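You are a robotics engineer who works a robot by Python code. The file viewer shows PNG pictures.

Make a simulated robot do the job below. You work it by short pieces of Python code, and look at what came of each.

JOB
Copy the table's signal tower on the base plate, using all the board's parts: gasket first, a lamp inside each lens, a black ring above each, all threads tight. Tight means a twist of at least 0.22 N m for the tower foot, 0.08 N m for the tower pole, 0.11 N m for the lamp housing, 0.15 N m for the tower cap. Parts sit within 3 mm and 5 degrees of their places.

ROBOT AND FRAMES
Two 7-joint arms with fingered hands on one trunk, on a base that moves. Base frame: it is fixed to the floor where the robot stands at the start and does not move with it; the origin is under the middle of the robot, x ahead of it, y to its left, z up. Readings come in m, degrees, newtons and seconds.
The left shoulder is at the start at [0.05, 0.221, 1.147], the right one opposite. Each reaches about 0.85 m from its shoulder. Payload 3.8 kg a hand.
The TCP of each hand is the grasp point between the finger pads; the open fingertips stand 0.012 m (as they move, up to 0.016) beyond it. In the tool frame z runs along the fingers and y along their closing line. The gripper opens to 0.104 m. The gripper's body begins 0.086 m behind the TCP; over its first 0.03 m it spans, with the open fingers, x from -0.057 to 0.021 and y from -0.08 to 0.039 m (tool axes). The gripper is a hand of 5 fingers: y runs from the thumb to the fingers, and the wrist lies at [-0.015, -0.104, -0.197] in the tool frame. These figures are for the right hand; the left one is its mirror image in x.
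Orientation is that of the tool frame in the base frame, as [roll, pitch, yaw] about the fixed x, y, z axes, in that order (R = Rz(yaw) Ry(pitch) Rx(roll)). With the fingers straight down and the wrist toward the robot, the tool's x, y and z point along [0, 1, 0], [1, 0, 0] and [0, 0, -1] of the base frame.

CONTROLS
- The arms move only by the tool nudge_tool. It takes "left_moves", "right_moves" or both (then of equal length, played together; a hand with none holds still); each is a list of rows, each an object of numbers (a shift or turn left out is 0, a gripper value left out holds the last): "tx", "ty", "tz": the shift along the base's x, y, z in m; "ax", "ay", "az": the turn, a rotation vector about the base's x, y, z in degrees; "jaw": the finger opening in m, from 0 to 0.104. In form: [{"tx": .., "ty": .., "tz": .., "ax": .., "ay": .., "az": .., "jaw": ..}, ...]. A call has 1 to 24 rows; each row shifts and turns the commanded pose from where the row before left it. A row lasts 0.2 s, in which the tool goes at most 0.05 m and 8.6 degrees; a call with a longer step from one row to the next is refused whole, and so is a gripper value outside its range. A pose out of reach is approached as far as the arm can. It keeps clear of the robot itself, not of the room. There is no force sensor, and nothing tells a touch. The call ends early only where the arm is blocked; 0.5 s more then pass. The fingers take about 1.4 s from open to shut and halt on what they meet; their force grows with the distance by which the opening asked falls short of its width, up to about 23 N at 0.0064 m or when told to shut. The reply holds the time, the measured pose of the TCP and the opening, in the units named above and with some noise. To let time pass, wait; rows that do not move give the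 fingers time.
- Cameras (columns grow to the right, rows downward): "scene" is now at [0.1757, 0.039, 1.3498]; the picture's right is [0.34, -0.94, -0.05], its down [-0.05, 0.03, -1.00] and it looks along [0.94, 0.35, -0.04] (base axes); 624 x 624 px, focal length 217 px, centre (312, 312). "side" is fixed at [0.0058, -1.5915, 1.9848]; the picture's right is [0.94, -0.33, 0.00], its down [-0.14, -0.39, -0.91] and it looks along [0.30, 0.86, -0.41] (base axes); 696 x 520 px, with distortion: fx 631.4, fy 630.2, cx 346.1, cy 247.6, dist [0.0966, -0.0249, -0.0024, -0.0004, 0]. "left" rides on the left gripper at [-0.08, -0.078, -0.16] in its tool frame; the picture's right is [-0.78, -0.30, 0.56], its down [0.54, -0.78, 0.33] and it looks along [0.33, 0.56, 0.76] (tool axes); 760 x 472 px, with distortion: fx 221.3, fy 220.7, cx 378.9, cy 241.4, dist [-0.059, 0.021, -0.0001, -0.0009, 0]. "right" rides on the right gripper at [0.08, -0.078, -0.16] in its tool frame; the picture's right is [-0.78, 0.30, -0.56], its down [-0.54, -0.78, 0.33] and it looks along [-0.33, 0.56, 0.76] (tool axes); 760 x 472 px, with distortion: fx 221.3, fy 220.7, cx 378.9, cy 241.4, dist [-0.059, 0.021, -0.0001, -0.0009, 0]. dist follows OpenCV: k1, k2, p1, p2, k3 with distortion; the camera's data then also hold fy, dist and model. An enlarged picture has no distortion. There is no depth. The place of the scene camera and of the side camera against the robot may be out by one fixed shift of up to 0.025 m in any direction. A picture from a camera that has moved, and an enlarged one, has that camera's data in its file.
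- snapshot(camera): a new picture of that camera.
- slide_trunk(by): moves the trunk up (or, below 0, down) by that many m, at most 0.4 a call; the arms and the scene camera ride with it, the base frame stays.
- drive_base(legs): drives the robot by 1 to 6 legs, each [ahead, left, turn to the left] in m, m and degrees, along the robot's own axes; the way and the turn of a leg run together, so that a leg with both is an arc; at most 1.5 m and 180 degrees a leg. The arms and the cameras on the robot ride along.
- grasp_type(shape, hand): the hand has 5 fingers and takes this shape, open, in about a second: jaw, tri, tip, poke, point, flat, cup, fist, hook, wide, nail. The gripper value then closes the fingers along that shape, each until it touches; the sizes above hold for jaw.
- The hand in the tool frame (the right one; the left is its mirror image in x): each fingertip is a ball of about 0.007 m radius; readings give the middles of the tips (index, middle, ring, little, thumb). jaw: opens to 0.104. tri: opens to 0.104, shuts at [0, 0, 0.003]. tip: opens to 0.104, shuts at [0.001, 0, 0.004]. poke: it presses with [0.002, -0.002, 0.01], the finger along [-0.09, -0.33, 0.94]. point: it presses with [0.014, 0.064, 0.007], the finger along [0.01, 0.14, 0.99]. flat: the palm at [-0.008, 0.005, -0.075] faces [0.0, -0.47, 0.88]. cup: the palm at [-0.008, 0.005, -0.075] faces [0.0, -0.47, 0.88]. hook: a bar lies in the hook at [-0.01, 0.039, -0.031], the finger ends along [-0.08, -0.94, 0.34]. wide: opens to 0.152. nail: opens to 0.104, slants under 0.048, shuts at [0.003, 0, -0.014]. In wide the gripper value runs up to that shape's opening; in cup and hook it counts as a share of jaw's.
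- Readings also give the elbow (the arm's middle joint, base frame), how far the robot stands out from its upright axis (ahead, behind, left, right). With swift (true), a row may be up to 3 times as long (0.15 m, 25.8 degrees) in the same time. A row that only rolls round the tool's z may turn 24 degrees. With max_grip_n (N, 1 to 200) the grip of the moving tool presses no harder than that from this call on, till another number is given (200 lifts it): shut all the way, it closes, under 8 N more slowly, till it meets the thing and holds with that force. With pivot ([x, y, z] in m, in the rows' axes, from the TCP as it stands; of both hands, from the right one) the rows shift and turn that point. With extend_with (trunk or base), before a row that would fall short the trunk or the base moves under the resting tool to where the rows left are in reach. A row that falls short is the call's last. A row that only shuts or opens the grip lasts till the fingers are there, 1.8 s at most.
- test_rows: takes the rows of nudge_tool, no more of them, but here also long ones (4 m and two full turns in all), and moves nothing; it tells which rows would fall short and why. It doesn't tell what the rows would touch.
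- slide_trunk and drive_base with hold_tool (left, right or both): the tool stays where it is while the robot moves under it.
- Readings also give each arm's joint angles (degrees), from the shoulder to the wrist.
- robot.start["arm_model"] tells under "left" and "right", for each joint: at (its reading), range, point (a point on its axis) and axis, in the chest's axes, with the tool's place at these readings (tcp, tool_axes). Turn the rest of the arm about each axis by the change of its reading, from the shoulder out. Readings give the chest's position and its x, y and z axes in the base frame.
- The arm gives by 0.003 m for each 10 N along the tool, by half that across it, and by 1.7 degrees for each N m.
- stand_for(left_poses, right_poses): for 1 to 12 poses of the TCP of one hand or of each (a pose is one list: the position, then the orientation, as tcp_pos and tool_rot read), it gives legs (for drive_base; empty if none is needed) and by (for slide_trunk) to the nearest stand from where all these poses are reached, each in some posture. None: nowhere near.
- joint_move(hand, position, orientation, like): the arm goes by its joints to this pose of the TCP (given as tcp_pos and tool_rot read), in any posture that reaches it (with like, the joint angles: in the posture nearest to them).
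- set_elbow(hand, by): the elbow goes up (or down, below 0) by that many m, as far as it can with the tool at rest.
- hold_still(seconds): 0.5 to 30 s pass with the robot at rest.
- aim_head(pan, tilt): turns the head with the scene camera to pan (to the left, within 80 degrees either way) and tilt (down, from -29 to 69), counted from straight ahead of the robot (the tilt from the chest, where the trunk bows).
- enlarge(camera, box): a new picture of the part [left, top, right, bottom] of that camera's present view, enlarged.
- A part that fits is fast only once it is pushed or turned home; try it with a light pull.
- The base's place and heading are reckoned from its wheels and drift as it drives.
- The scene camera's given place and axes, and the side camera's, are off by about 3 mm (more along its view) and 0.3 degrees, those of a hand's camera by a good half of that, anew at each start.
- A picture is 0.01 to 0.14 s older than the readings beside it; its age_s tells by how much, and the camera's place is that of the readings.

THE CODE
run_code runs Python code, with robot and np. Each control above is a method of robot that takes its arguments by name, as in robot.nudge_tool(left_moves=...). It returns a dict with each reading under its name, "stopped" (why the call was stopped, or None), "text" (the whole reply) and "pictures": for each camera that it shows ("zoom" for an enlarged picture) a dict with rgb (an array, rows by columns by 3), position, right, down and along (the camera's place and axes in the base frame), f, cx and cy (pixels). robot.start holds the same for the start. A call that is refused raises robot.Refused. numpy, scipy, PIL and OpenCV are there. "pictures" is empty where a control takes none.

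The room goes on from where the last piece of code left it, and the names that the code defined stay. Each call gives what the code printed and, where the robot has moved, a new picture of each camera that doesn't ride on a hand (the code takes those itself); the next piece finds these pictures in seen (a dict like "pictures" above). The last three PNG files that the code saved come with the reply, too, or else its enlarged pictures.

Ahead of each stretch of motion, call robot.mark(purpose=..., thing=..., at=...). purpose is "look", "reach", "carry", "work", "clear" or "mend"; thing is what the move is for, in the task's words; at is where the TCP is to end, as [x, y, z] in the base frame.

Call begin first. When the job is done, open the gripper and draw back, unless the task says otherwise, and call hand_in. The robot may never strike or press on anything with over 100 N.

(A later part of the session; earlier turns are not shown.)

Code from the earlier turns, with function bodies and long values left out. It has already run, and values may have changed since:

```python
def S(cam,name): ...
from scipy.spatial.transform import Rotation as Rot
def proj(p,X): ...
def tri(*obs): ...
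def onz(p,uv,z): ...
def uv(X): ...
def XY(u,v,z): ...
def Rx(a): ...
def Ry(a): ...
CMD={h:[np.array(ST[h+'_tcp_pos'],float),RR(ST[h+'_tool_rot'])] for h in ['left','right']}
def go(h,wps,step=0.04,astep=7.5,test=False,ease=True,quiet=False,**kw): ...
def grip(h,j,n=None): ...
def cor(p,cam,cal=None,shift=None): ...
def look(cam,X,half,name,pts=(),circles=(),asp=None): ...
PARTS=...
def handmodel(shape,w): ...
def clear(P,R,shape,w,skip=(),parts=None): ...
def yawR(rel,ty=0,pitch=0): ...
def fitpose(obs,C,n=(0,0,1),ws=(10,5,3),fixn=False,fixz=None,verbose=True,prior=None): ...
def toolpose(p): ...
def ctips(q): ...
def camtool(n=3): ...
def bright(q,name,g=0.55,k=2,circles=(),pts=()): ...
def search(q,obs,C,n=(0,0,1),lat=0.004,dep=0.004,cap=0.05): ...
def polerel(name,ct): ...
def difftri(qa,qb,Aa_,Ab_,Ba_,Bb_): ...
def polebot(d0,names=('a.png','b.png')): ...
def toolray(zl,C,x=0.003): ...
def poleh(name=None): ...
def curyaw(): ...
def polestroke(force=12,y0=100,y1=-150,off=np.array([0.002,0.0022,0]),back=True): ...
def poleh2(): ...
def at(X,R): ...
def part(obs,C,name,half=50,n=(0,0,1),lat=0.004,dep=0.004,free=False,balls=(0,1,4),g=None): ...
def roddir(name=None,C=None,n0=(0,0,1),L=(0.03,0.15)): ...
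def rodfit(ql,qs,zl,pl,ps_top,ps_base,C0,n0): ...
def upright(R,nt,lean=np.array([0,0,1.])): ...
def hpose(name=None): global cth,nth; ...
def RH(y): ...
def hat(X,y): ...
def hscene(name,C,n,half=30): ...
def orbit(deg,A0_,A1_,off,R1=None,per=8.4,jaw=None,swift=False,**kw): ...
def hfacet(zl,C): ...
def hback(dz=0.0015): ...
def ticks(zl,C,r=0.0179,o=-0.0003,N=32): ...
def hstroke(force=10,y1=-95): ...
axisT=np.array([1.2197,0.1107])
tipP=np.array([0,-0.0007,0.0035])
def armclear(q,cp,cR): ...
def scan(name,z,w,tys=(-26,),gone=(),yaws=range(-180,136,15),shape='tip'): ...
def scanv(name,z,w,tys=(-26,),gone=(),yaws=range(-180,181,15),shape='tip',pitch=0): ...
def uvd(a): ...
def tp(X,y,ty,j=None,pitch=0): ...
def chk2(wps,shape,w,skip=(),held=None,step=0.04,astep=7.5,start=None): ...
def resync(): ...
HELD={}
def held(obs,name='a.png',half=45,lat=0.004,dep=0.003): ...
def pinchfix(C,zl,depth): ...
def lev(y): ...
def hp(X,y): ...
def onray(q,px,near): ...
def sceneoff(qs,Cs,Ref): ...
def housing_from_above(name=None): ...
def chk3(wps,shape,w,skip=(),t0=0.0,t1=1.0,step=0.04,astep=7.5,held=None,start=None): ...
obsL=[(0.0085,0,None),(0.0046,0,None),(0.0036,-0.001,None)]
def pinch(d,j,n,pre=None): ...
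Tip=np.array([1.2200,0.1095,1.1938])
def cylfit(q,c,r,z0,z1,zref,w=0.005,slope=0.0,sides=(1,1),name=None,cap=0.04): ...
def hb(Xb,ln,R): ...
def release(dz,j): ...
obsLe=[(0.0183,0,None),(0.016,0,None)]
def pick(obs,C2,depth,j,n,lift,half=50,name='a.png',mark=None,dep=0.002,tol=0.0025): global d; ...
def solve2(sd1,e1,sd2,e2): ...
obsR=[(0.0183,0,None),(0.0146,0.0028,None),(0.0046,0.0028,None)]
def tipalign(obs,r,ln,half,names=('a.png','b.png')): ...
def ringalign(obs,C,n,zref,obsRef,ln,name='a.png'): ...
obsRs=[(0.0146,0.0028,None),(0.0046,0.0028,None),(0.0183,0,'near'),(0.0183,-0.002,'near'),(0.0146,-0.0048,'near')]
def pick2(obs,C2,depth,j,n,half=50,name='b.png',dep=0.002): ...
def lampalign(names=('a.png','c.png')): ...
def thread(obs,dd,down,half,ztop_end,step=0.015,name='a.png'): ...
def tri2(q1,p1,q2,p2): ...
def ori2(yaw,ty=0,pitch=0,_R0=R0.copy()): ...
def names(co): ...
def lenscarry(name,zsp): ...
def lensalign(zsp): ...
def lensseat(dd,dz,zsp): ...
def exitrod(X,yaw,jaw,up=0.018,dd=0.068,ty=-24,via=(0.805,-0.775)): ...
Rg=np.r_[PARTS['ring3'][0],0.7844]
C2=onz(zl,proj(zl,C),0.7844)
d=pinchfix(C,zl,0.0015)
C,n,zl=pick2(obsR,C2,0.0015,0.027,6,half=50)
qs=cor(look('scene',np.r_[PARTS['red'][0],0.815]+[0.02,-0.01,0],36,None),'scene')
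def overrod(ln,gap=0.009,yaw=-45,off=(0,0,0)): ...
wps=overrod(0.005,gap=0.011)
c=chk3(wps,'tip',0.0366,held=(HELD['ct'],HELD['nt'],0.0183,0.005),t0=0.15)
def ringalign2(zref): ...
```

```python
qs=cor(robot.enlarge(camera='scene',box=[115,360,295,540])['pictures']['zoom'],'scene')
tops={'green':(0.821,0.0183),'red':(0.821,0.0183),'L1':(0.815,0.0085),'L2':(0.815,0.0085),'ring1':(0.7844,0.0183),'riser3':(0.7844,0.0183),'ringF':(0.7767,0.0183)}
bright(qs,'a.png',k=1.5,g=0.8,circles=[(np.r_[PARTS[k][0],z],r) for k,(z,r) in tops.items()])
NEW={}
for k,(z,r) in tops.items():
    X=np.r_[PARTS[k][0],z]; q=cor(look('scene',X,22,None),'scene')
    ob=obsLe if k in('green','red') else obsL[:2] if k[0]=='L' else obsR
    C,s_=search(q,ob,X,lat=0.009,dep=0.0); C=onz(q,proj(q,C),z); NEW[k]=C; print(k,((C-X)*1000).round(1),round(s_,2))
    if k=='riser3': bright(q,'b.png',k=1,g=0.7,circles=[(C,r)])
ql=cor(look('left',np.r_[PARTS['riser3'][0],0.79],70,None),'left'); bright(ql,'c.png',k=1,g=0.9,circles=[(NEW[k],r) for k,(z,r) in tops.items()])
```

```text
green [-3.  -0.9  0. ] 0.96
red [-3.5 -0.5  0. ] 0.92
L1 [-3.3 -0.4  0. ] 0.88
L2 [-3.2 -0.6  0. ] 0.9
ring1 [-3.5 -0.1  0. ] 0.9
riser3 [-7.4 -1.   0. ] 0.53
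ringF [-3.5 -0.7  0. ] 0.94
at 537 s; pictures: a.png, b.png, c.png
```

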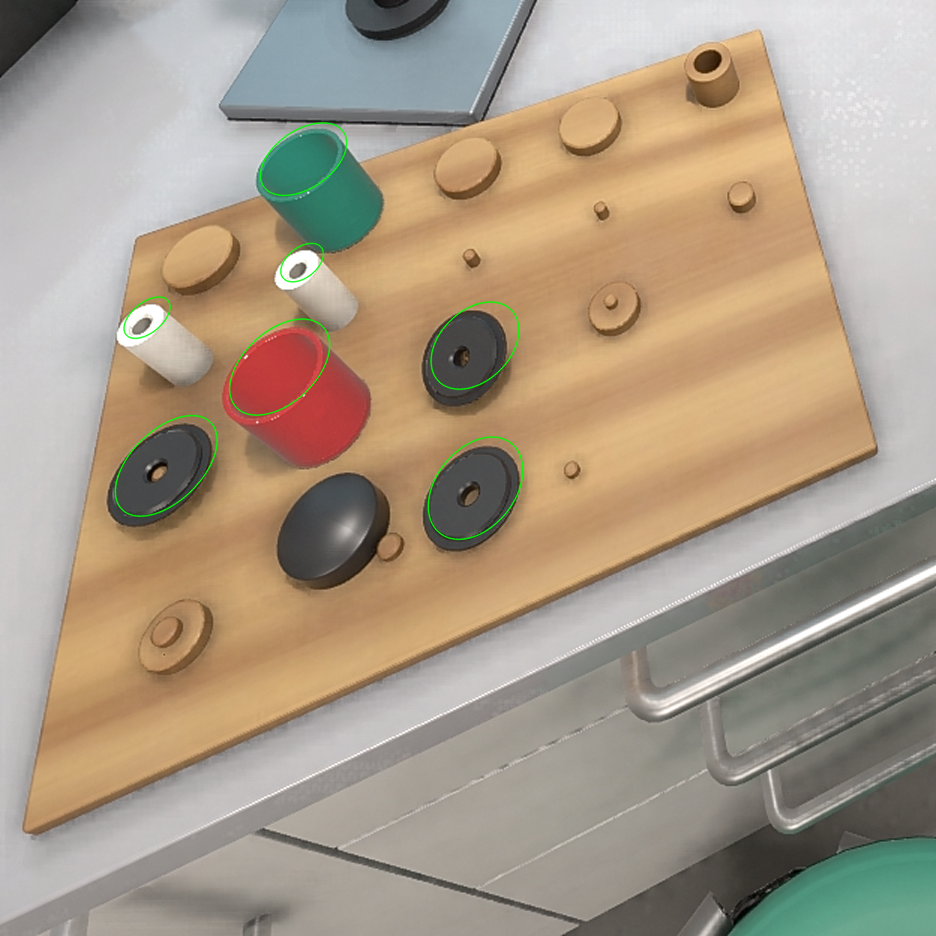

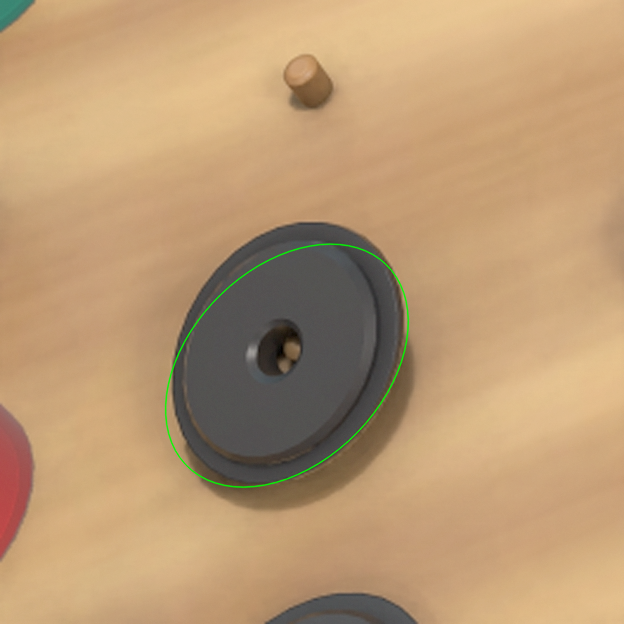

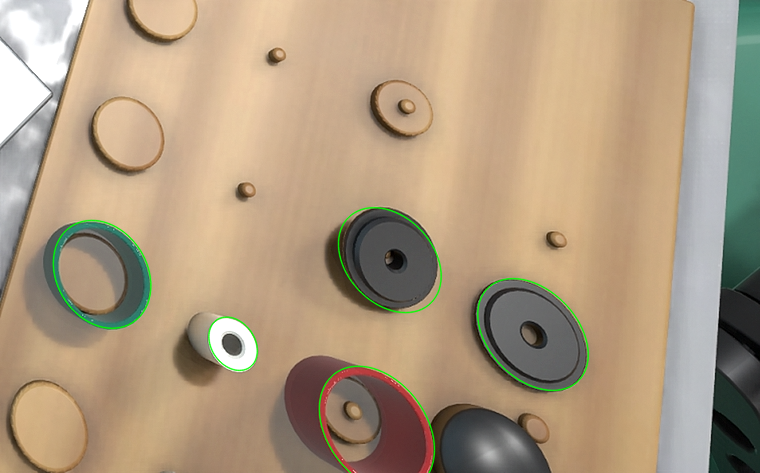

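```python
sh=np.array([-0.0034,-0.0005])
for k in list(PARTS):
    if k not in('boss','foot','tpole','thous','trod','stack'): PARTS[k]=(PARTS[k][0]+sh,)+tuple(PARTS[k][1:])
X=np.r_[PARTS['riser3'][0],0.787]
q1=cor(look('scene',X,16,None),'scene'); q2=cor(look('left',X,22,None),'left')
best=[]
for nx in np.arange(-0.4,0.41,0.1):
    for ny in np.arange(-0.4,0.41,0.1):
        nn=np.array([nx,ny,1]); nn/=np.linalg.norm(nn)
        Ca,sa=search(q1,obsR,X,n=nn,lat=0.004,dep=0.0); best.append((sa,nx,ny,Ca,nn))
best.sort(key=lambda t:-t[0]); print([(round(b[0],2),round(b[1],1),round(b[2],1)) for b in best[:4]])
_,_,_,Ca,nn=best[0]
Ca,nn=fitpose([(q1,r,o,a) for r,o,a in obsR],Ca,nn,ws=(5,3,2))
Cb,sb=search(q2,obsR,Ca,n=nn,lat=0.005,dep=0.0); Cb,nb=fitpose([(q2,r,o,a) for r,o,a in obsR],Cb,nn,ws=(5,3,2))
print(Ca-X,Cb-X)
bright(q1,'a.png',k=1,g=0.7,circles=[(Ca+o*nn,r,nn) for r,o,a in obsR]); bright(q2,'b.png',k=1,g=0.7,circles=[(Cb+o*nb,r,nb) for r,o,a in obsR])
X4=np.r_[PARTS['riser4'][0],0.78]; q3=cor(look('scene',X4,12,None),'scene'); bright(q3,'c.png',k=1,g=1,circles=[(np.r_[X4[:2],0.7795],0.011),(np.r_[X4[:2],0.772],0.011)],pts=[np.r_[X4[:2],z] for z in (0.7795,0.7825,0.7855)])
```

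```text
[(np.float64(0.8), np.float64(-0.4), np.float64(-0.1)), (np.float64(0.74), np.float64(-0.3), np.float64(-0.1)), (np.float64(0.71), np.float64(-0.4), np.float64(-0.2)), (np.float64(0.66), np.float64(-0.3), np.float64(-0.2))]
pose [ 1.0871 -0.0802  0.7927] tilt(deg) x,y [-21.   -4.4] inl 136 / 174
pose [ 1.0873 -0.0774  0.7862] tilt(deg) x,y [-21.2  -4.8] inl 196 / 204
[-0.0041 -0.0038  0.0057] [-0.0039 -0.001  -0.0008]
at 537 s; pictures: a.png, b.png, c.png
```

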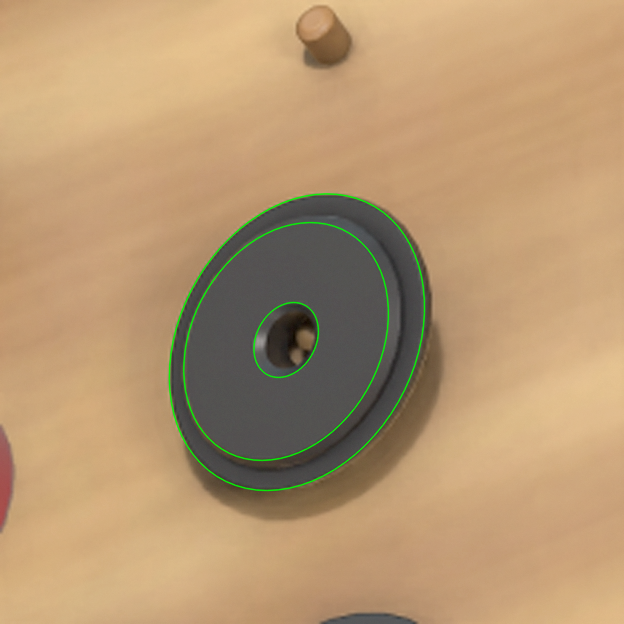

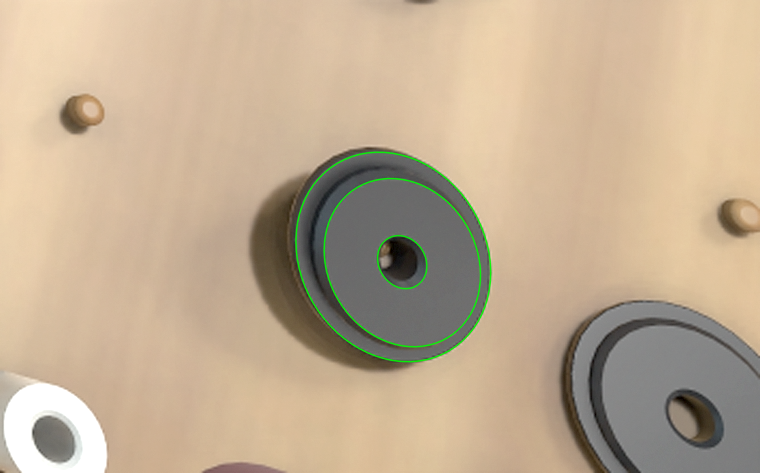

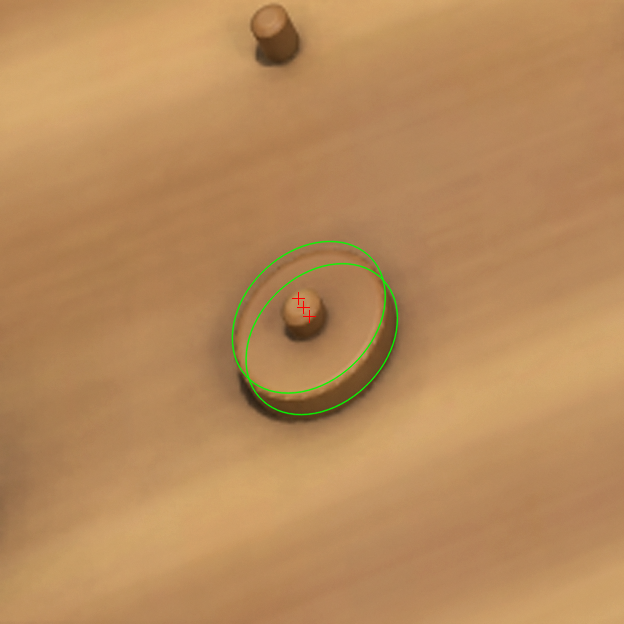

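```python
Xt,er=tri((q1,proj(q1,Ca)),(q2,proj(q2,Cb))); print('ring',Xt,er)
nT=nb.copy(); Pg=np.r_[PARTS['riser3'][0],0.7844]
for y in (-39,-36.5,-34):
    print(y,clear(*tp(Pg+[-0.002,0,-0.0044],y,-22),'tip',0.047,skip=('riser3',)),clear(*tp(Pg+[0.005,0.001,-0.003],y,-22),'tip',0.047,skip=('riser3',)))
P=CMD['left'][0].copy()
wps=[(P+XY(-0.06,-0.01,0.004),yawR(-45,-24),0.047),(XY(0.765,-0.85,1.10),yawR(-40,-23)),tp(Pg+[0.003,-0.004,0.09],-36.5,-22,0.047),tp(Pg+[-0.002,0,0.024],-36.5,-22,0.047)]
c=chk3(wps,'tip',0.047,t0=0.05); print(c); assert c[0][0]>7
robot.mark(purpose='mend',thing='black ring',at=tp(Pg+[-0.002,0,-0.0044],-36.5,-22)[0].round(4).tolist())
go('left',wps)
C,nT,ct,zl=part(obsR,Xt,'a.png',half=50,n=nT,dep=0.003,balls=(0,4),free=True)
bright(zl,'b.png',k=1,g=0.7)
```

```text
ring [ 1.0876 -0.0771  0.7877] [0.0002, 0.0002]
-39 [(0.5, 'board', 7), (2.4, 'red', 11), (5.3, 'cap', 9)] [(1.9, 'board', 7), (3.6, 'red', 11), (6.3, 'L2', 15)]
-36.5 [(0.5, 'board', 7), (3.8, 'red', 11), (5.3, 'cap', 9)] [(1.9, 'board', 7), (4.8, 'red', 11), (6.2, 'L2', 15)]
-34 [(0.5, 'board', 7), (2.3, 'red', 15), (5.4, 'cap', 9)] [(1.9, 'board', 7), (6.1, 'red', 11), (6.5, 'L2', 15)]
[(11.2, 'red', 13, 0.88), (17.7, 'L2', 16, 0.88), (17.8, 'trod', 16, 0.22), (21.2, 'cap', 7, 0.88), (62.8, 'stack', 17, 0.48), (65.3, 'green', 16, 0.78)]
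left t 540.7 P [ 1.0895 -0.073   0.8121] dP(mm) [-0.1  2.   0.5] dR [-0.02  0.09 -0.44] gap 0.0469 q [-46.7, 38.3, 28.4, 127.9, 69.1, -47.4, -2.3] el [0.654, -0.084, 1.0448]
pose [ 1.0885 -0.0781  0.7887] tilt(deg) x,y [-23.4  -4.2] inl 193 / 212
part [ 1.0885 -0.0781  0.7887] score 0.98 in tool [ 0.005  -0.0026  0.0231] tips-part(mm) [[31.4, 8.5, 20.3], [-29.2, -2.4, 20.9]]
at 541 s; pictures: scene, side, a.png, b.png
```

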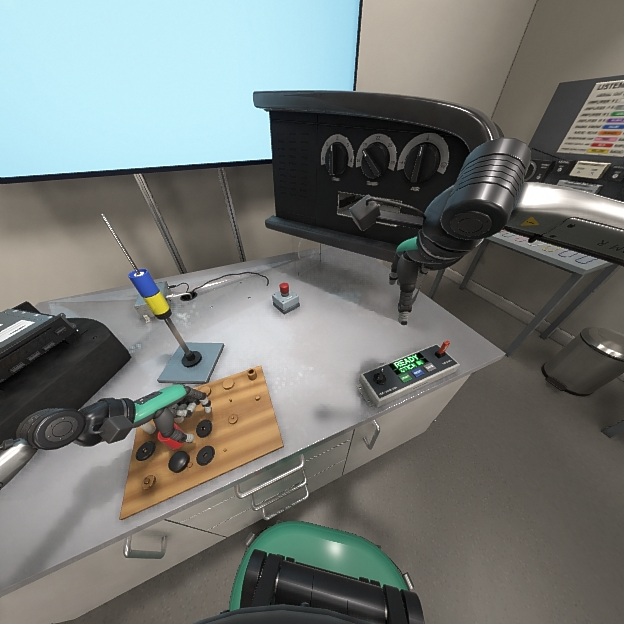

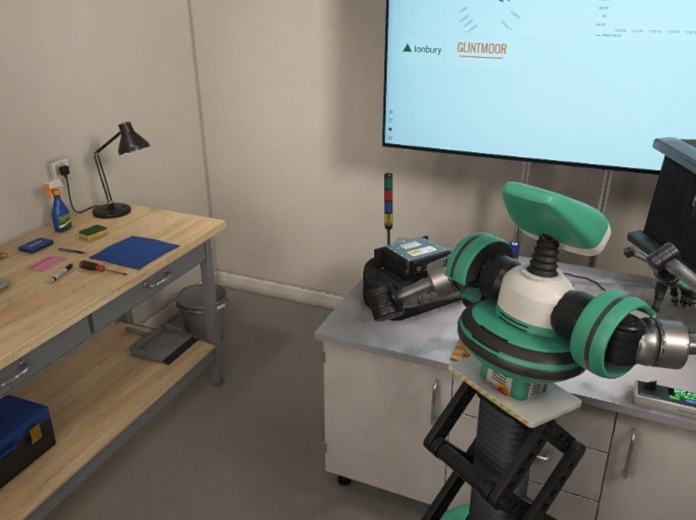

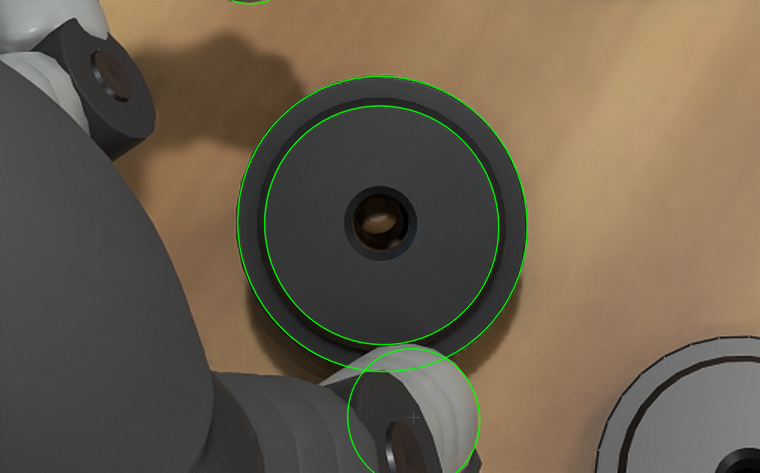

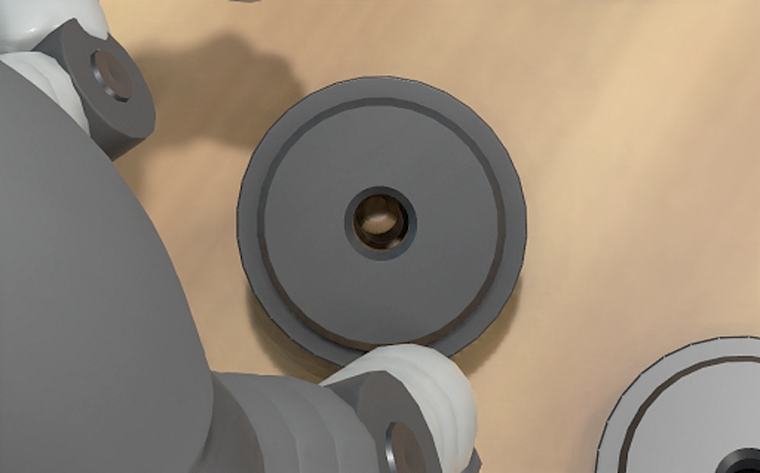

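```python
P=CMD['left'][0].copy(); R1=CMD['left'][1]
go('left',[(P+[0.0015,-0.0022,-0.012],R1),(P+[0.0015,-0.0022,-0.0275],R1)],step=0.012)
C,nT,ct,zl=part(obsR,Xt,'a.png',half=55,n=nT,dep=0.003,balls=(0,4),free=True)
qs=cor(look('scene',Xt+[-0.005,0,0],20,None),'scene'); bright(qs,'b.png',k=1,g=0.7)
```

```text
left t 542.0 P [ 1.0917 -0.0761  0.7843] dP(mm) [0.6 1.1 0.2] dR [-0.02  0.09 -0.44] gap 0.0469 q [-44.6, 38.0, 23.5, 124.2, 67.4, -44.5, -4.0] el [0.6627, -0.0836, 1.0382]
pose [ 1.0879 -0.0781  0.7896] tilt(deg) x,y [-22.5  -4. ] inl 205 / 216
part [ 1.0879 -0.0781  0.7896] score 1.0 in tool [-0.0022 -0.0042 -0.0035] tips-part(mm) [[33.5, 5.4, -6.9], [-27.1, -5.5, -6.5]]
at 542 s; pictures: scene, side, a.png, b.png
```

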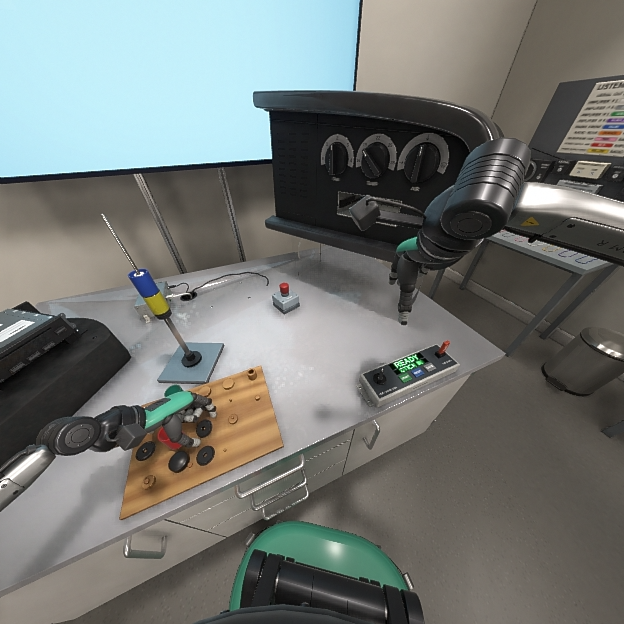

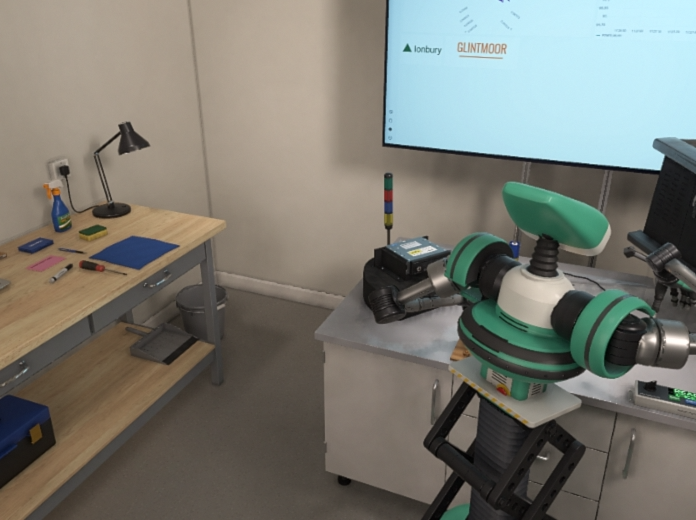

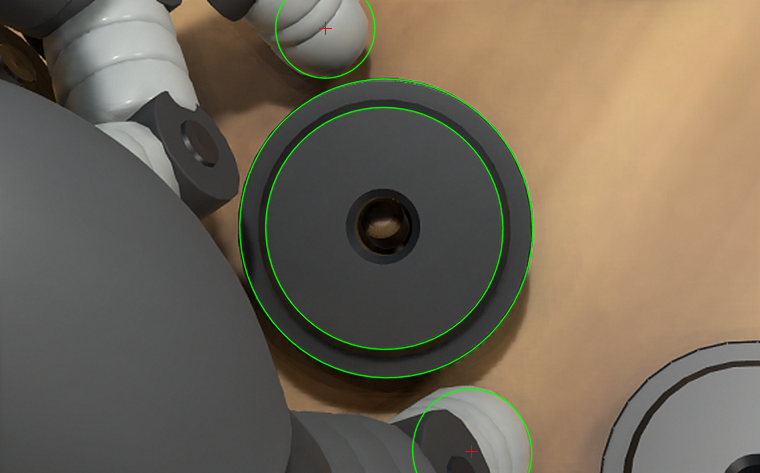

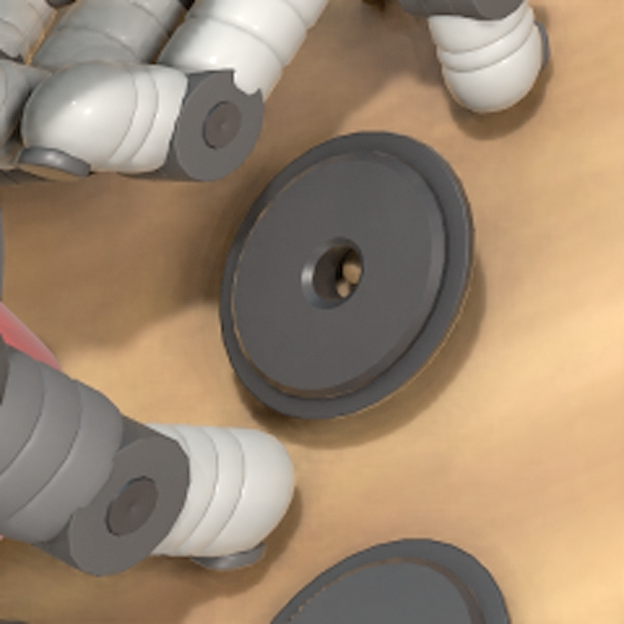

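```python
eP=np.array([0.984,0.177,0]); P=CMD['left'][0].copy()
go('left',[(P+0.004*eP+[0,0.0004,-0.0012],R1),(P+0.0073*eP+[0,0.0004,0.0],R1)],step=0.003)
qs=cor(look('scene',Xt+[-0.005,0,0],20,None),'scene'); bright(qs,'b.png',k=1,g=0.7)
zl=cor(look('left',Xt,55,None),'left'); bright(zl,'a.png',k=1,g=0.8)
```

```text
left t 543.1 P [ 1.0977 -0.074   0.7837] dP(mm) [-0.6  1.6 -0.4] dR [-0.04  0.18 -0.47] gap 0.0472 q [-42.8, 38.7, 22.5, 123.2, 67.0, -44.8, -3.2] el [0.6665, -0.0777, 1.0335]
at 543 s; pictures: scene, side, b.png, a.png
```

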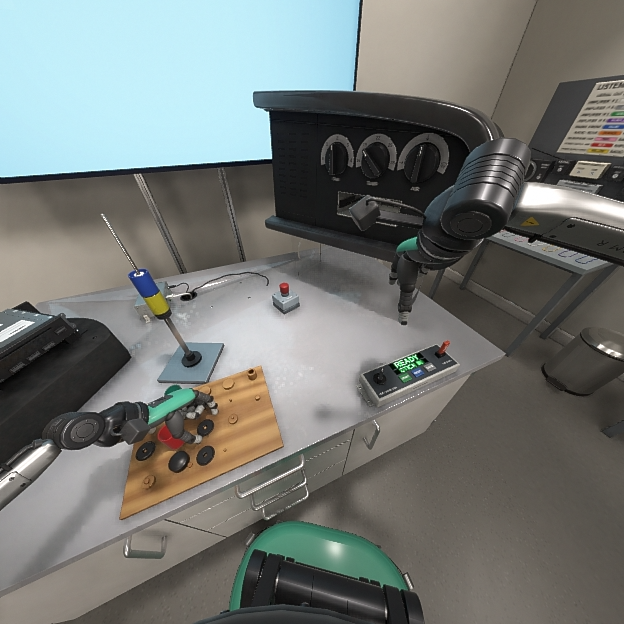

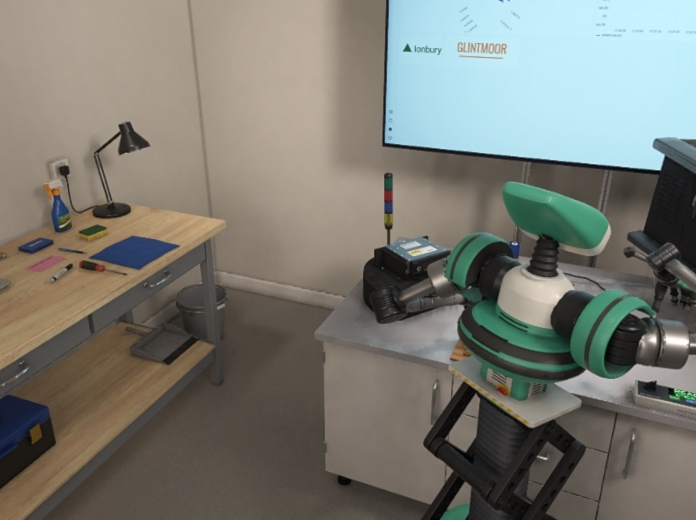

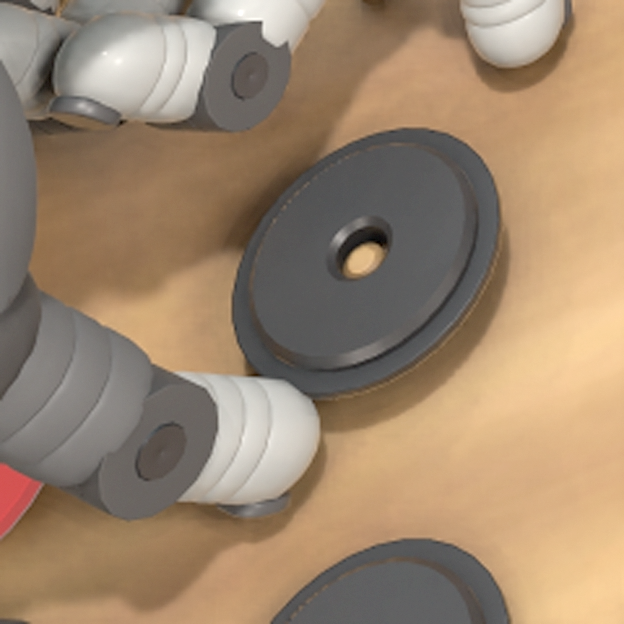

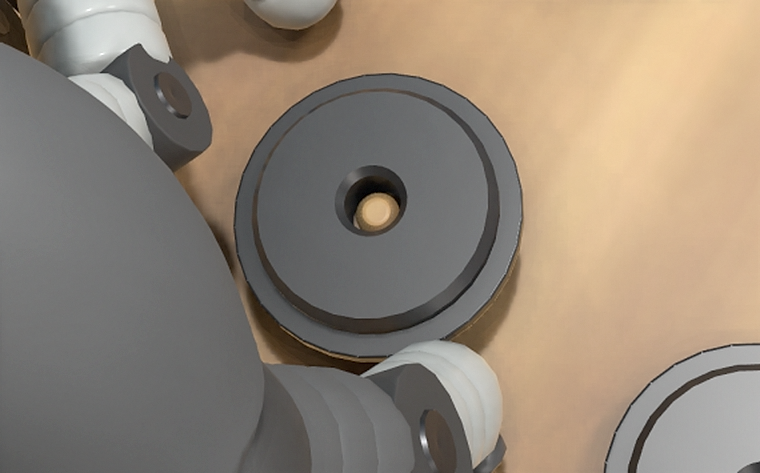

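```python
def gripdepth():
    v=HELD['ct']-tipP; nt=HELD['nt']; lat=np.cross([0,1.,0],nt); return round(float(v@nt*1000),2),round(float(v@lat*1000),2)
C,n,ct,zl=part(obsR,Pg,'a.png',half=55,dep=0.003,balls=(0,4),free=True)
e=pinchfix(C,zl,0.0028); print(e)
robot.mark(purpose='reach',thing='black ring',at=(CMD['left'][0]+e).round(4).tolist())
go('left',[(CMD['left'][0]+e,R1)],step=0.008)
C,n,ct,zl=part(obsR,Pg,'a.png',half=55,dep=0.003,balls=(0,4),free=True)
e=pinchfix(C,zl,0.0028); print(e)
if np.linalg.norm(e[:2])<0.001 and abs(e[2])<0.0005: grip('left',0.027,6)
else: pinch(e,0.027,6)
C,n,ct,zl=part(obsR,C,'b.png',half=50,dep=0.002,balls=(0,4),free=True)
HELD['ct']=ct; HELD['nt']=toolpose(zl)[1].T@n; print('depth, side',gripdepth())
```

```text
pose [ 1.0923 -0.0767  0.7837] tilt(deg) x,y [-0.2  0. ] inl 203 / 214
part [ 1.0923 -0.0767  0.7837] score 0.99 in tool [-0.0014 -0.0073 -0.0001] tips-part(mm) [[36.5, 6.6, -3.6], [-24.1, -4.3, -2.9]]
[-0.0065 -0.0012  0.0011]
left t 543.8 P [ 1.092  -0.0752  0.7851] dP(mm) [ 0.2  1.5 -0.1] dR [-0.02  0.09 -0.44] gap 0.0474 q [-44.4, 38.1, 23.6, 124.0, 67.6, -44.5, -4.2] el [0.6634, -0.0846, 1.0334]
pose [ 1.0901 -0.0778  0.7842] tilt(deg) x,y [0.2 0.1] inl 202 / 214
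part [ 1.0901 -0.0778  0.7842] score 0.99 in tool [-0.0015 -0.0016  0.0009] tips-part(mm) [[30.8, 5.9, -2.7], [-29.2, -4.9, -2.3]]
[-0.0008 -0.0005  0.0002]
left t 545.4 P [ 1.0916 -0.0754  0.785 ] dP(mm) [-0.2  1.3 -0.2] dR [-0.02  0.09 -0.44] gap 0.0271 q [-44.5, 38.0, 23.6, 124.0, 67.6, -44.5, -4.2] el [0.6593, -0.0852, 1.0349]
tips [[-0.0006, 0.02, 0.0033], [0.0087, -0.0047, -0.047], [0.0242, -0.0073, -0.0557], [0.0364, -0.0086, -0.0621], [0.0, -0.0214, 0.002]]
pose [ 1.0903 -0.0802  0.7862] tilt(deg) x,y [-1.3  2.2] inl 56 / 89
part [ 1.0903 -0.0802  0.7862] score 0.44 in tool [-0.0044 -0.0015 -0.0002] tips-part(mm) [[20.7, 6.1, -4.8], [-20.2, -0.4, -3.6]]
depth, side (4.99, 2.93)
at 545 s; pictures: scene, side, a.png, b.png
```

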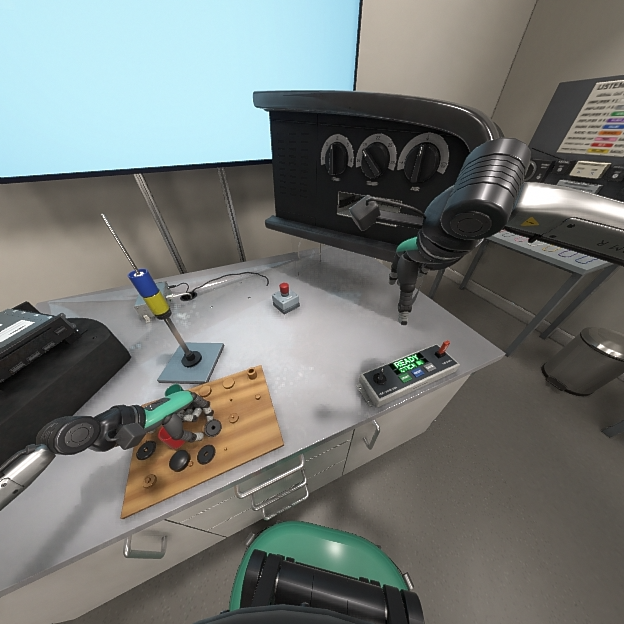

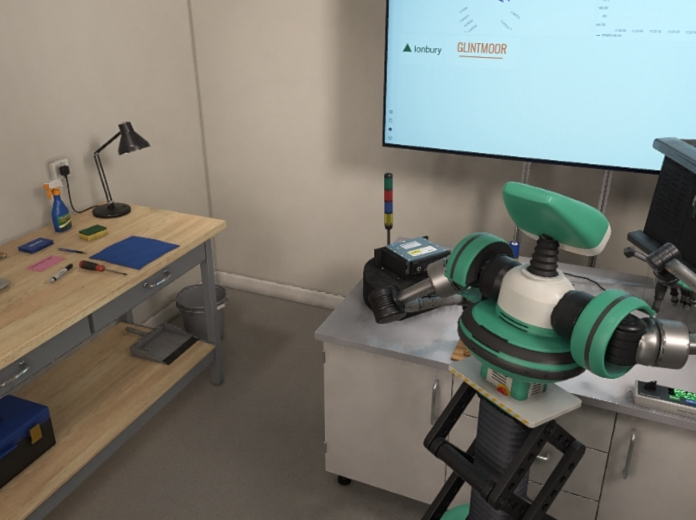

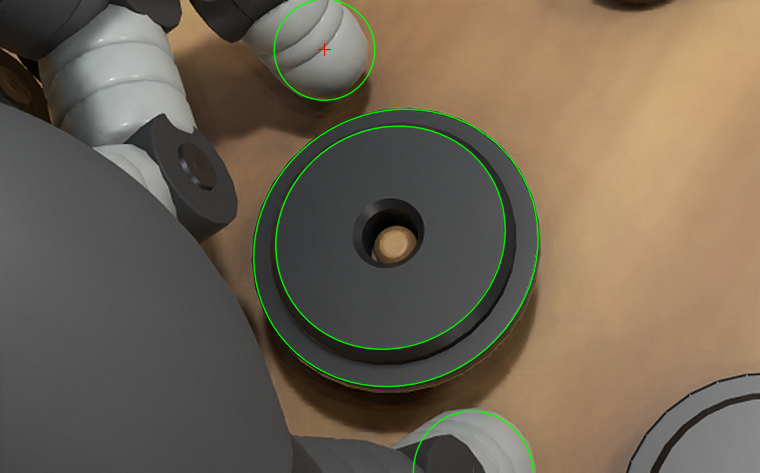

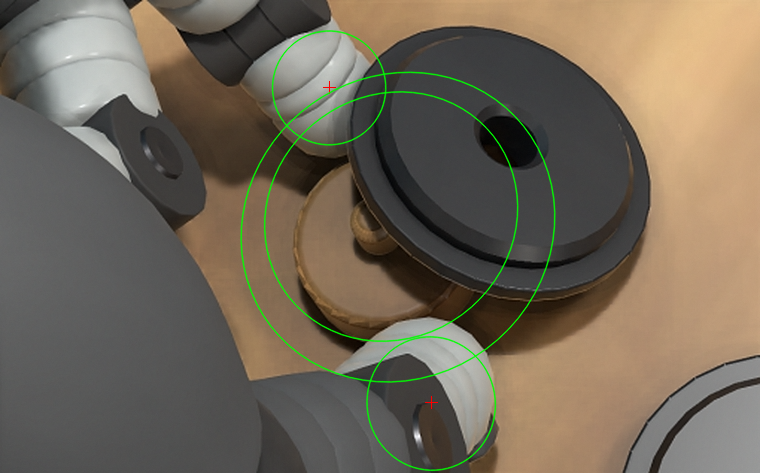

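```python
def findring(X,cams=('scene','left'),halves=(18,60),rng=0.65,lat=0.008):
    qq=[cor(look(c_,X,h_,None),c_) for c_,h_ in zip(cams,halves)]
    best=[]
    for nx in np.arange(-rng,rng+0.01,0.13):
        for ny in np.arange(-rng,rng+0.01,0.13):
            nn=np.array([nx,ny,1]); nn/=np.linalg.norm(nn)
            Ca,sa=search(qq[1],obsR,X,n=nn,lat=lat,dep=0.0); best.append((sa,nx,ny,Ca,nn))
    best.sort(key=lambda t:-t[0]); print([(round(b[0],2),round(b[1],2),round(b[2],2)) for b in best[:4]])
    _,_,_,Cb,nb=best[0]
    Cb,_=search(qq[1],obsR,Cb,n=nb,lat=0.002,dep=0.008)
    Cb,nb=fitpose([(qq[1],r,o,a) for r,o,a in obsR],Cb,nb,ws=(6,4,3,2))
    Ca,sa=search(qq[0],obsR,Cb,n=nb,lat=0.004,dep=0.0); print('scene',Ca,round(sa,2))
    bright(qq[0],'a.png',k=1,g=0.7,circles=[(Ca+o*nb,r,nb) for r,o,a in obsR]); bright(qq[1],'b.png',k=1,g=0.7,circles=[(Cb+o*nb,r,nb) for r,o,a in obsR])
    return Cb,nb,qq
Xg=onz(zl,(502,163),0.789); print(Xg)
Cb,nb,qq=findring(Xg,lat=0.004)
print(ctips(qq[1])[[0,4]]-Cb)
```

```text
[ 1.0931 -0.0937  0.789 ]
[(np.float64(0.7), np.float64(0.13), np.float64(-0.65)), (np.float64(0.69), np.float64(0.26), np.float64(-0.52)), (np.float64(0.68), np.float64(0.26), np.float64(-0.65)), (np.float64(0.62), np.float64(0.0), np.float64(-0.65))]
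pose [ 1.097  -0.0939  0.7837] tilt(deg) x,y [  8.3 -27.9] inl 176 / 203
scene [ 1.0982 -0.0933  0.7842] 0.99
[[ 0.014   0.0198 -0.0023]
 [-0.0269  0.0132 -0.0012]]
at 545 s; pictures: a.png, b.png
```

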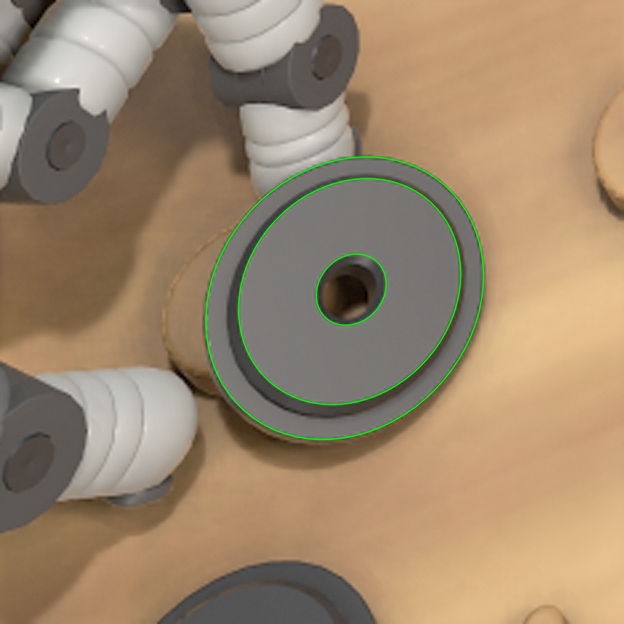

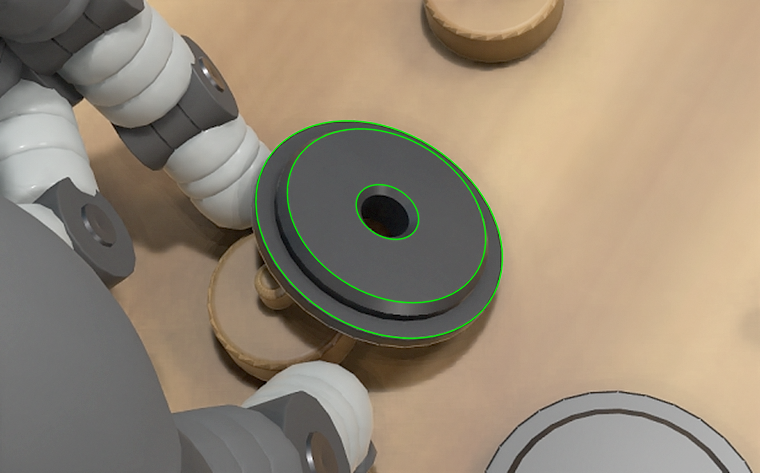

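```python
def remeasure(keys):
    for k in keys:
        z,r=tops[k]; X=np.r_[PARTS[k][0],z]; q=cor(look('scene',X,22,None),'scene')
        ob=obsLe if k in('green','red') else obsL[:2] if k[0]=='L' else obsR
        C,s_=search(q,ob,X,lat=0.006,dep=0.0); C=onz(q,proj(q,C),z); print(k,((C-X)*1000).round(1),round(s_,2))
remeasure(['green','ring1','ringF','red'])
def ringpose(C,n,yabs,ty=-24,depth=0.0022,pitch=-1.2,shift=0.0):
    y=np.array([np.cos(np.radians(yabs)),np.sin(np.radians(yabs)),0.]); hz=np.cross([0,0,1.],y)
    y=np.cross(hz,n); y/=np.linalg.norm(y); z=-n; x=np.cross(y,z)
    R=np.stack([x,y,z],1)@Rx(pitch)@Ry(ty); return (np.array(C)-depth*n+shift*y-R@tipP,R)
Cr=0.5*(Cb+np.array([1.0982,-0.0933,0.7842])); print(Cr,nb)
for ya in (17,12,8,4):
    P_,R_=ringpose(Cr,nb,ya,shift=0.001); Cm,rm=handmodel('tip',0.044); Cm=P_+Cm@R_.T
    print(ya,'index',Cm[0],'thumb',Cm[7],clear(P_,R_,'tip',0.044,skip=('riser3',)),'to ringF',np.linalg.norm(Cm[7,:2]-PARTS['ringF'][0]).round(4))
```

```text
green [ 1.9 -0.1  0. ] 0.73
ring1 [1.8 0.4 0. ] 0.9
ringF [ 2.2 -0.1  0. ] 0.93
red [1.9 0.3 0. ] 0.49
[ 1.0976 -0.0936  0.784 ] [ 0.1446 -0.4875  0.8611]
17 index [ 1.1279 -0.0834  0.7823] thumb [ 1.0699 -0.1006  0.7819] [(-2.4, 'ringF', 7), (1.9, 'board', 7), (15.2, 'riser4', 0)] to ringF 0.0236
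12 index [ 1.1286 -0.0861  0.7806] thumb [ 1.0693 -0.0982  0.7834] [(-0.8, 'ringF', 7), (3.4, 'board', 0), (11.9, 'riser4', 2)] to ringF 0.0246
8 index [ 1.1289 -0.0883  0.7794] thumb [ 1.0691 -0.0962  0.7845] [(0.7, 'ringF', 7), (4.5, 'board', 0), (9.0, 'riser4', 2)] to ringF 0.0258
4 index [ 1.1289 -0.0906  0.7781] thumb [ 1.069  -0.0942  0.7857] [(2.5, 'ringF', 7), (5.7, 'board', 0), (6.0, 'riser4', 2)] to ringF 0.0272
at 545 s; pictures: 1859_zoom.png, 1861_zoom.png, 1863_zoom.png
```

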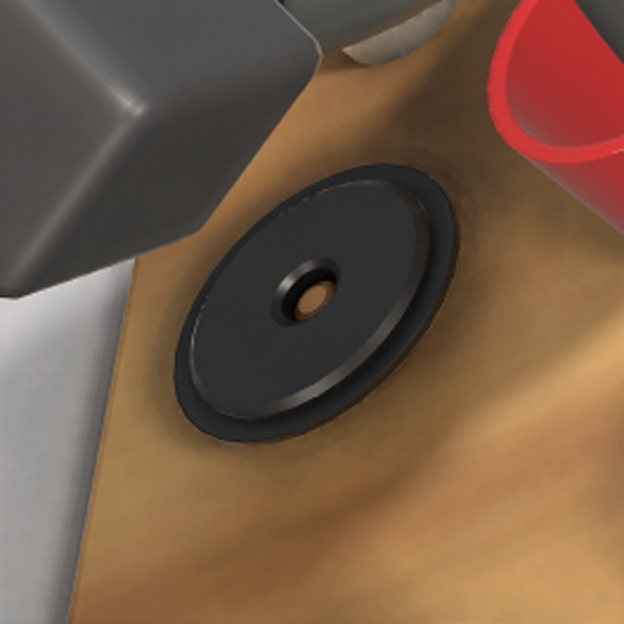

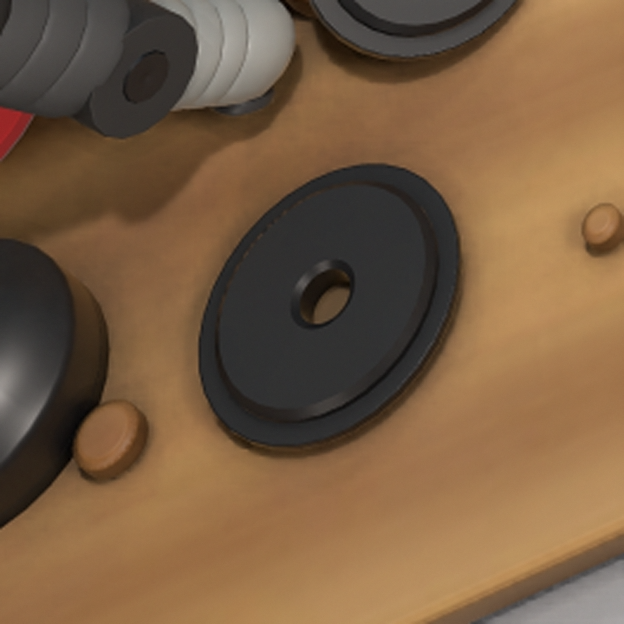

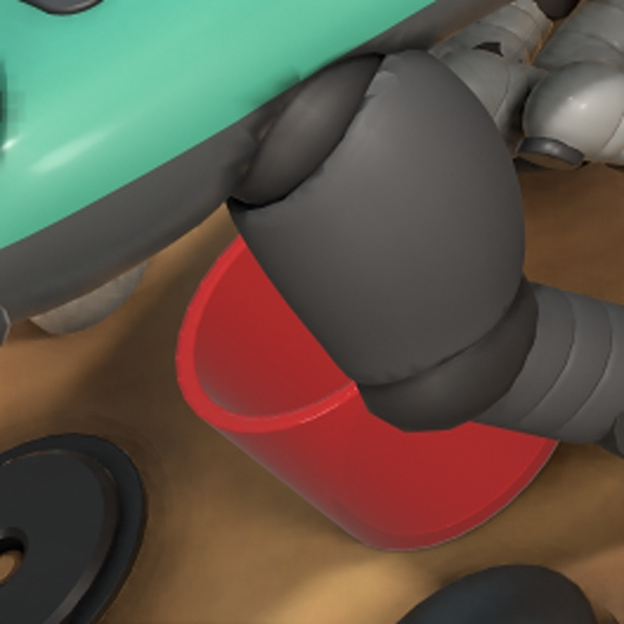

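```python
for k in list(PARTS):
    if k not in('boss','foot','tpole','thous','trod','stack'): PARTS[k]=(PARTS[k][0]+[0.0019,0.0001],)+tuple(PARTS[k][1:])
Pt,Rtg=ringpose(Cb,nb,11,shift=0.001)
off=CMD['left'][0]-camtool(1)[0]; print('cmd - camera',off*1000)
P=CMD['left'][0].copy(); R1=CMD['left'][1]
wps=[(P+[0.001,0,0.005],R1,0.044),(Pt+off+[0,-0.001,0.007],Rtg,0.044)]
print(chk3(wps,'tip',0.044,skip=('riser3',),step=0.01))
robot.mark(purpose='mend',thing='black ring',at=(Pt+off).round(4).tolist())
grip('left',0.044)
go('left',wps,step=0.01)
C,n,ct,zl=part(obsR,Cb,'a.png',half=55,n=nb,dep=0.003,balls=(0,4),free=True)
qs=cor(look('scene',Cb,20,None),'scene'); bright(qs,'b.png',k=1,g=0.7)
Pc,Rc=toolpose(zl); Pt,Rtg2=ringpose(C,n,11,shift=0.0005); print('need',(Pt-Pc)*1000,np.degrees(Rot.from_matrix(Rtg2@Rc.T).as_rotvec()))
```

```text
cmd - camera [ 0.7366 -0.7426  0.8905]
[(3.7, 'ringF', 7, 0.6), (4.5, 'red', 15, 0.0), (10.5, 'riser4', 0, 0.78)]
left t 546.1 P [ 1.0915 -0.0754  0.785 ] dP(mm) [-0.3  1.3 -0.2] dR [-0.02  0.09 -0.44] gap 0.0417 q [-44.5, 38.0, 23.6, 124.0, 67.6, -44.5, -4.2] el [0.6587, -0.0841, 1.038]
tips [[0.0002, 0.0287, 0.0043], [0.0087, -0.0047, -0.047], [0.0253, -0.0071, -0.0547], [0.0364, -0.0086, -0.0621], [0.0003, -0.0299, 0.003]]
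left t 547.8 P [ 1.0984 -0.094   0.7928] dP(mm) [-0.9  0.6 -0.3] dR [ 0.03 -0.02 -0.25] gap 0.0421 q [-37.8, 33.5, 8.1, 138.6, 14.5, -61.0, 16.3] el [0.6759, -0.1051, 1.0054]
pose [ 1.0974 -0.0945  0.7818] tilt(deg) x,y [  9.6 -27.2] inl 186 / 202
part [ 1.0974 -0.0945  0.7818] score 0.94 in tool [-0.0006 -0.0002  0.0103] tips-part(mm) [[28.6, 5.3, 4.8], [-28.9, -5.1, 8.6]]
need [ 0.4078  1.3798 -8.8247] [-0.572   1.3488  0.2565]
at 548 s; pictures: scene, side, a.png, b.png
```

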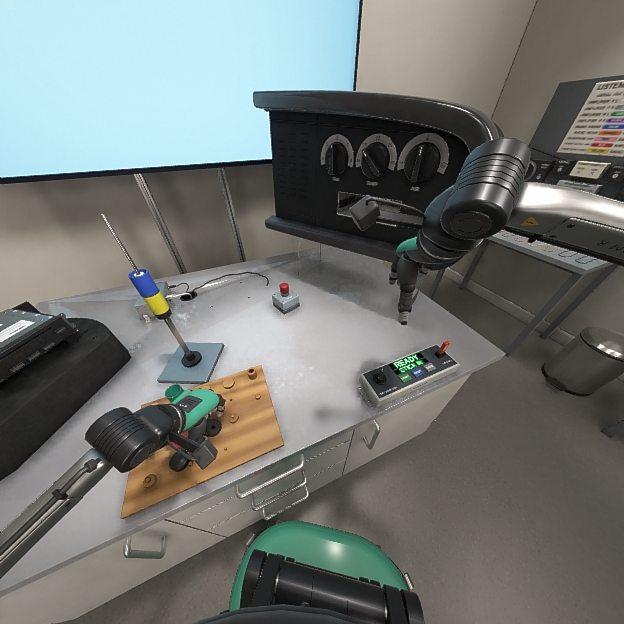

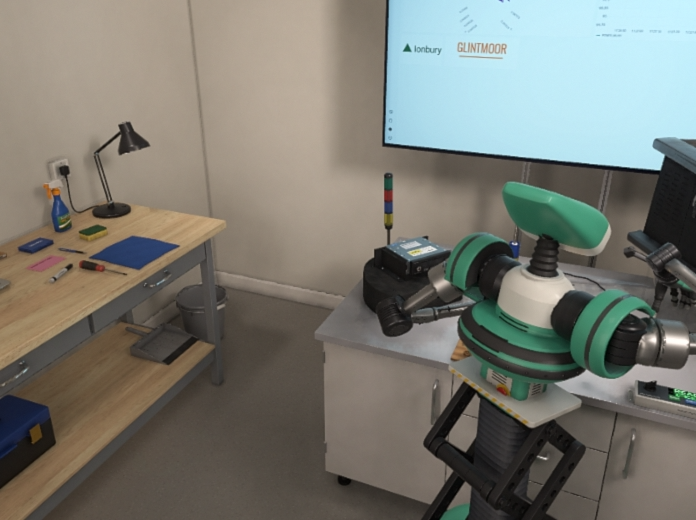

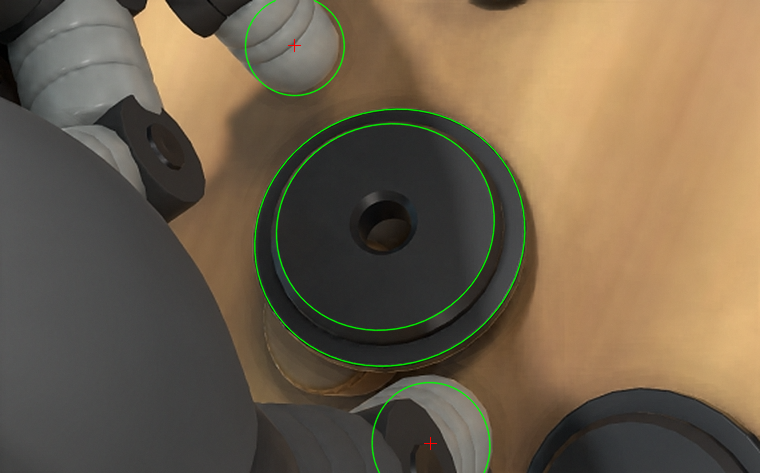

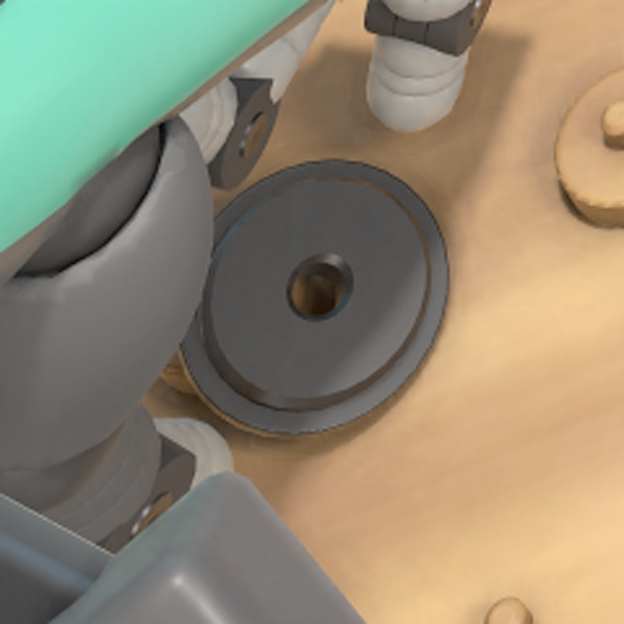

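```python
import os,glob
print(os.getcwd()); fs=sorted(glob.glob('*')); print(len(fs),fs[-12:])
r_z=robot.enlarge(camera='left',box=[335,240,445,308]); print(r_z['text'][:600])
```

```text
/workdir/runs/start0
7 ['a.png', 'b.png', 'c.png', 'now.json', 'pics', 'printed.txt', 't.png']
6.84 times; it has an f, cx and cy of its own
at 548 s; pictures: 1873_zoom.png
```

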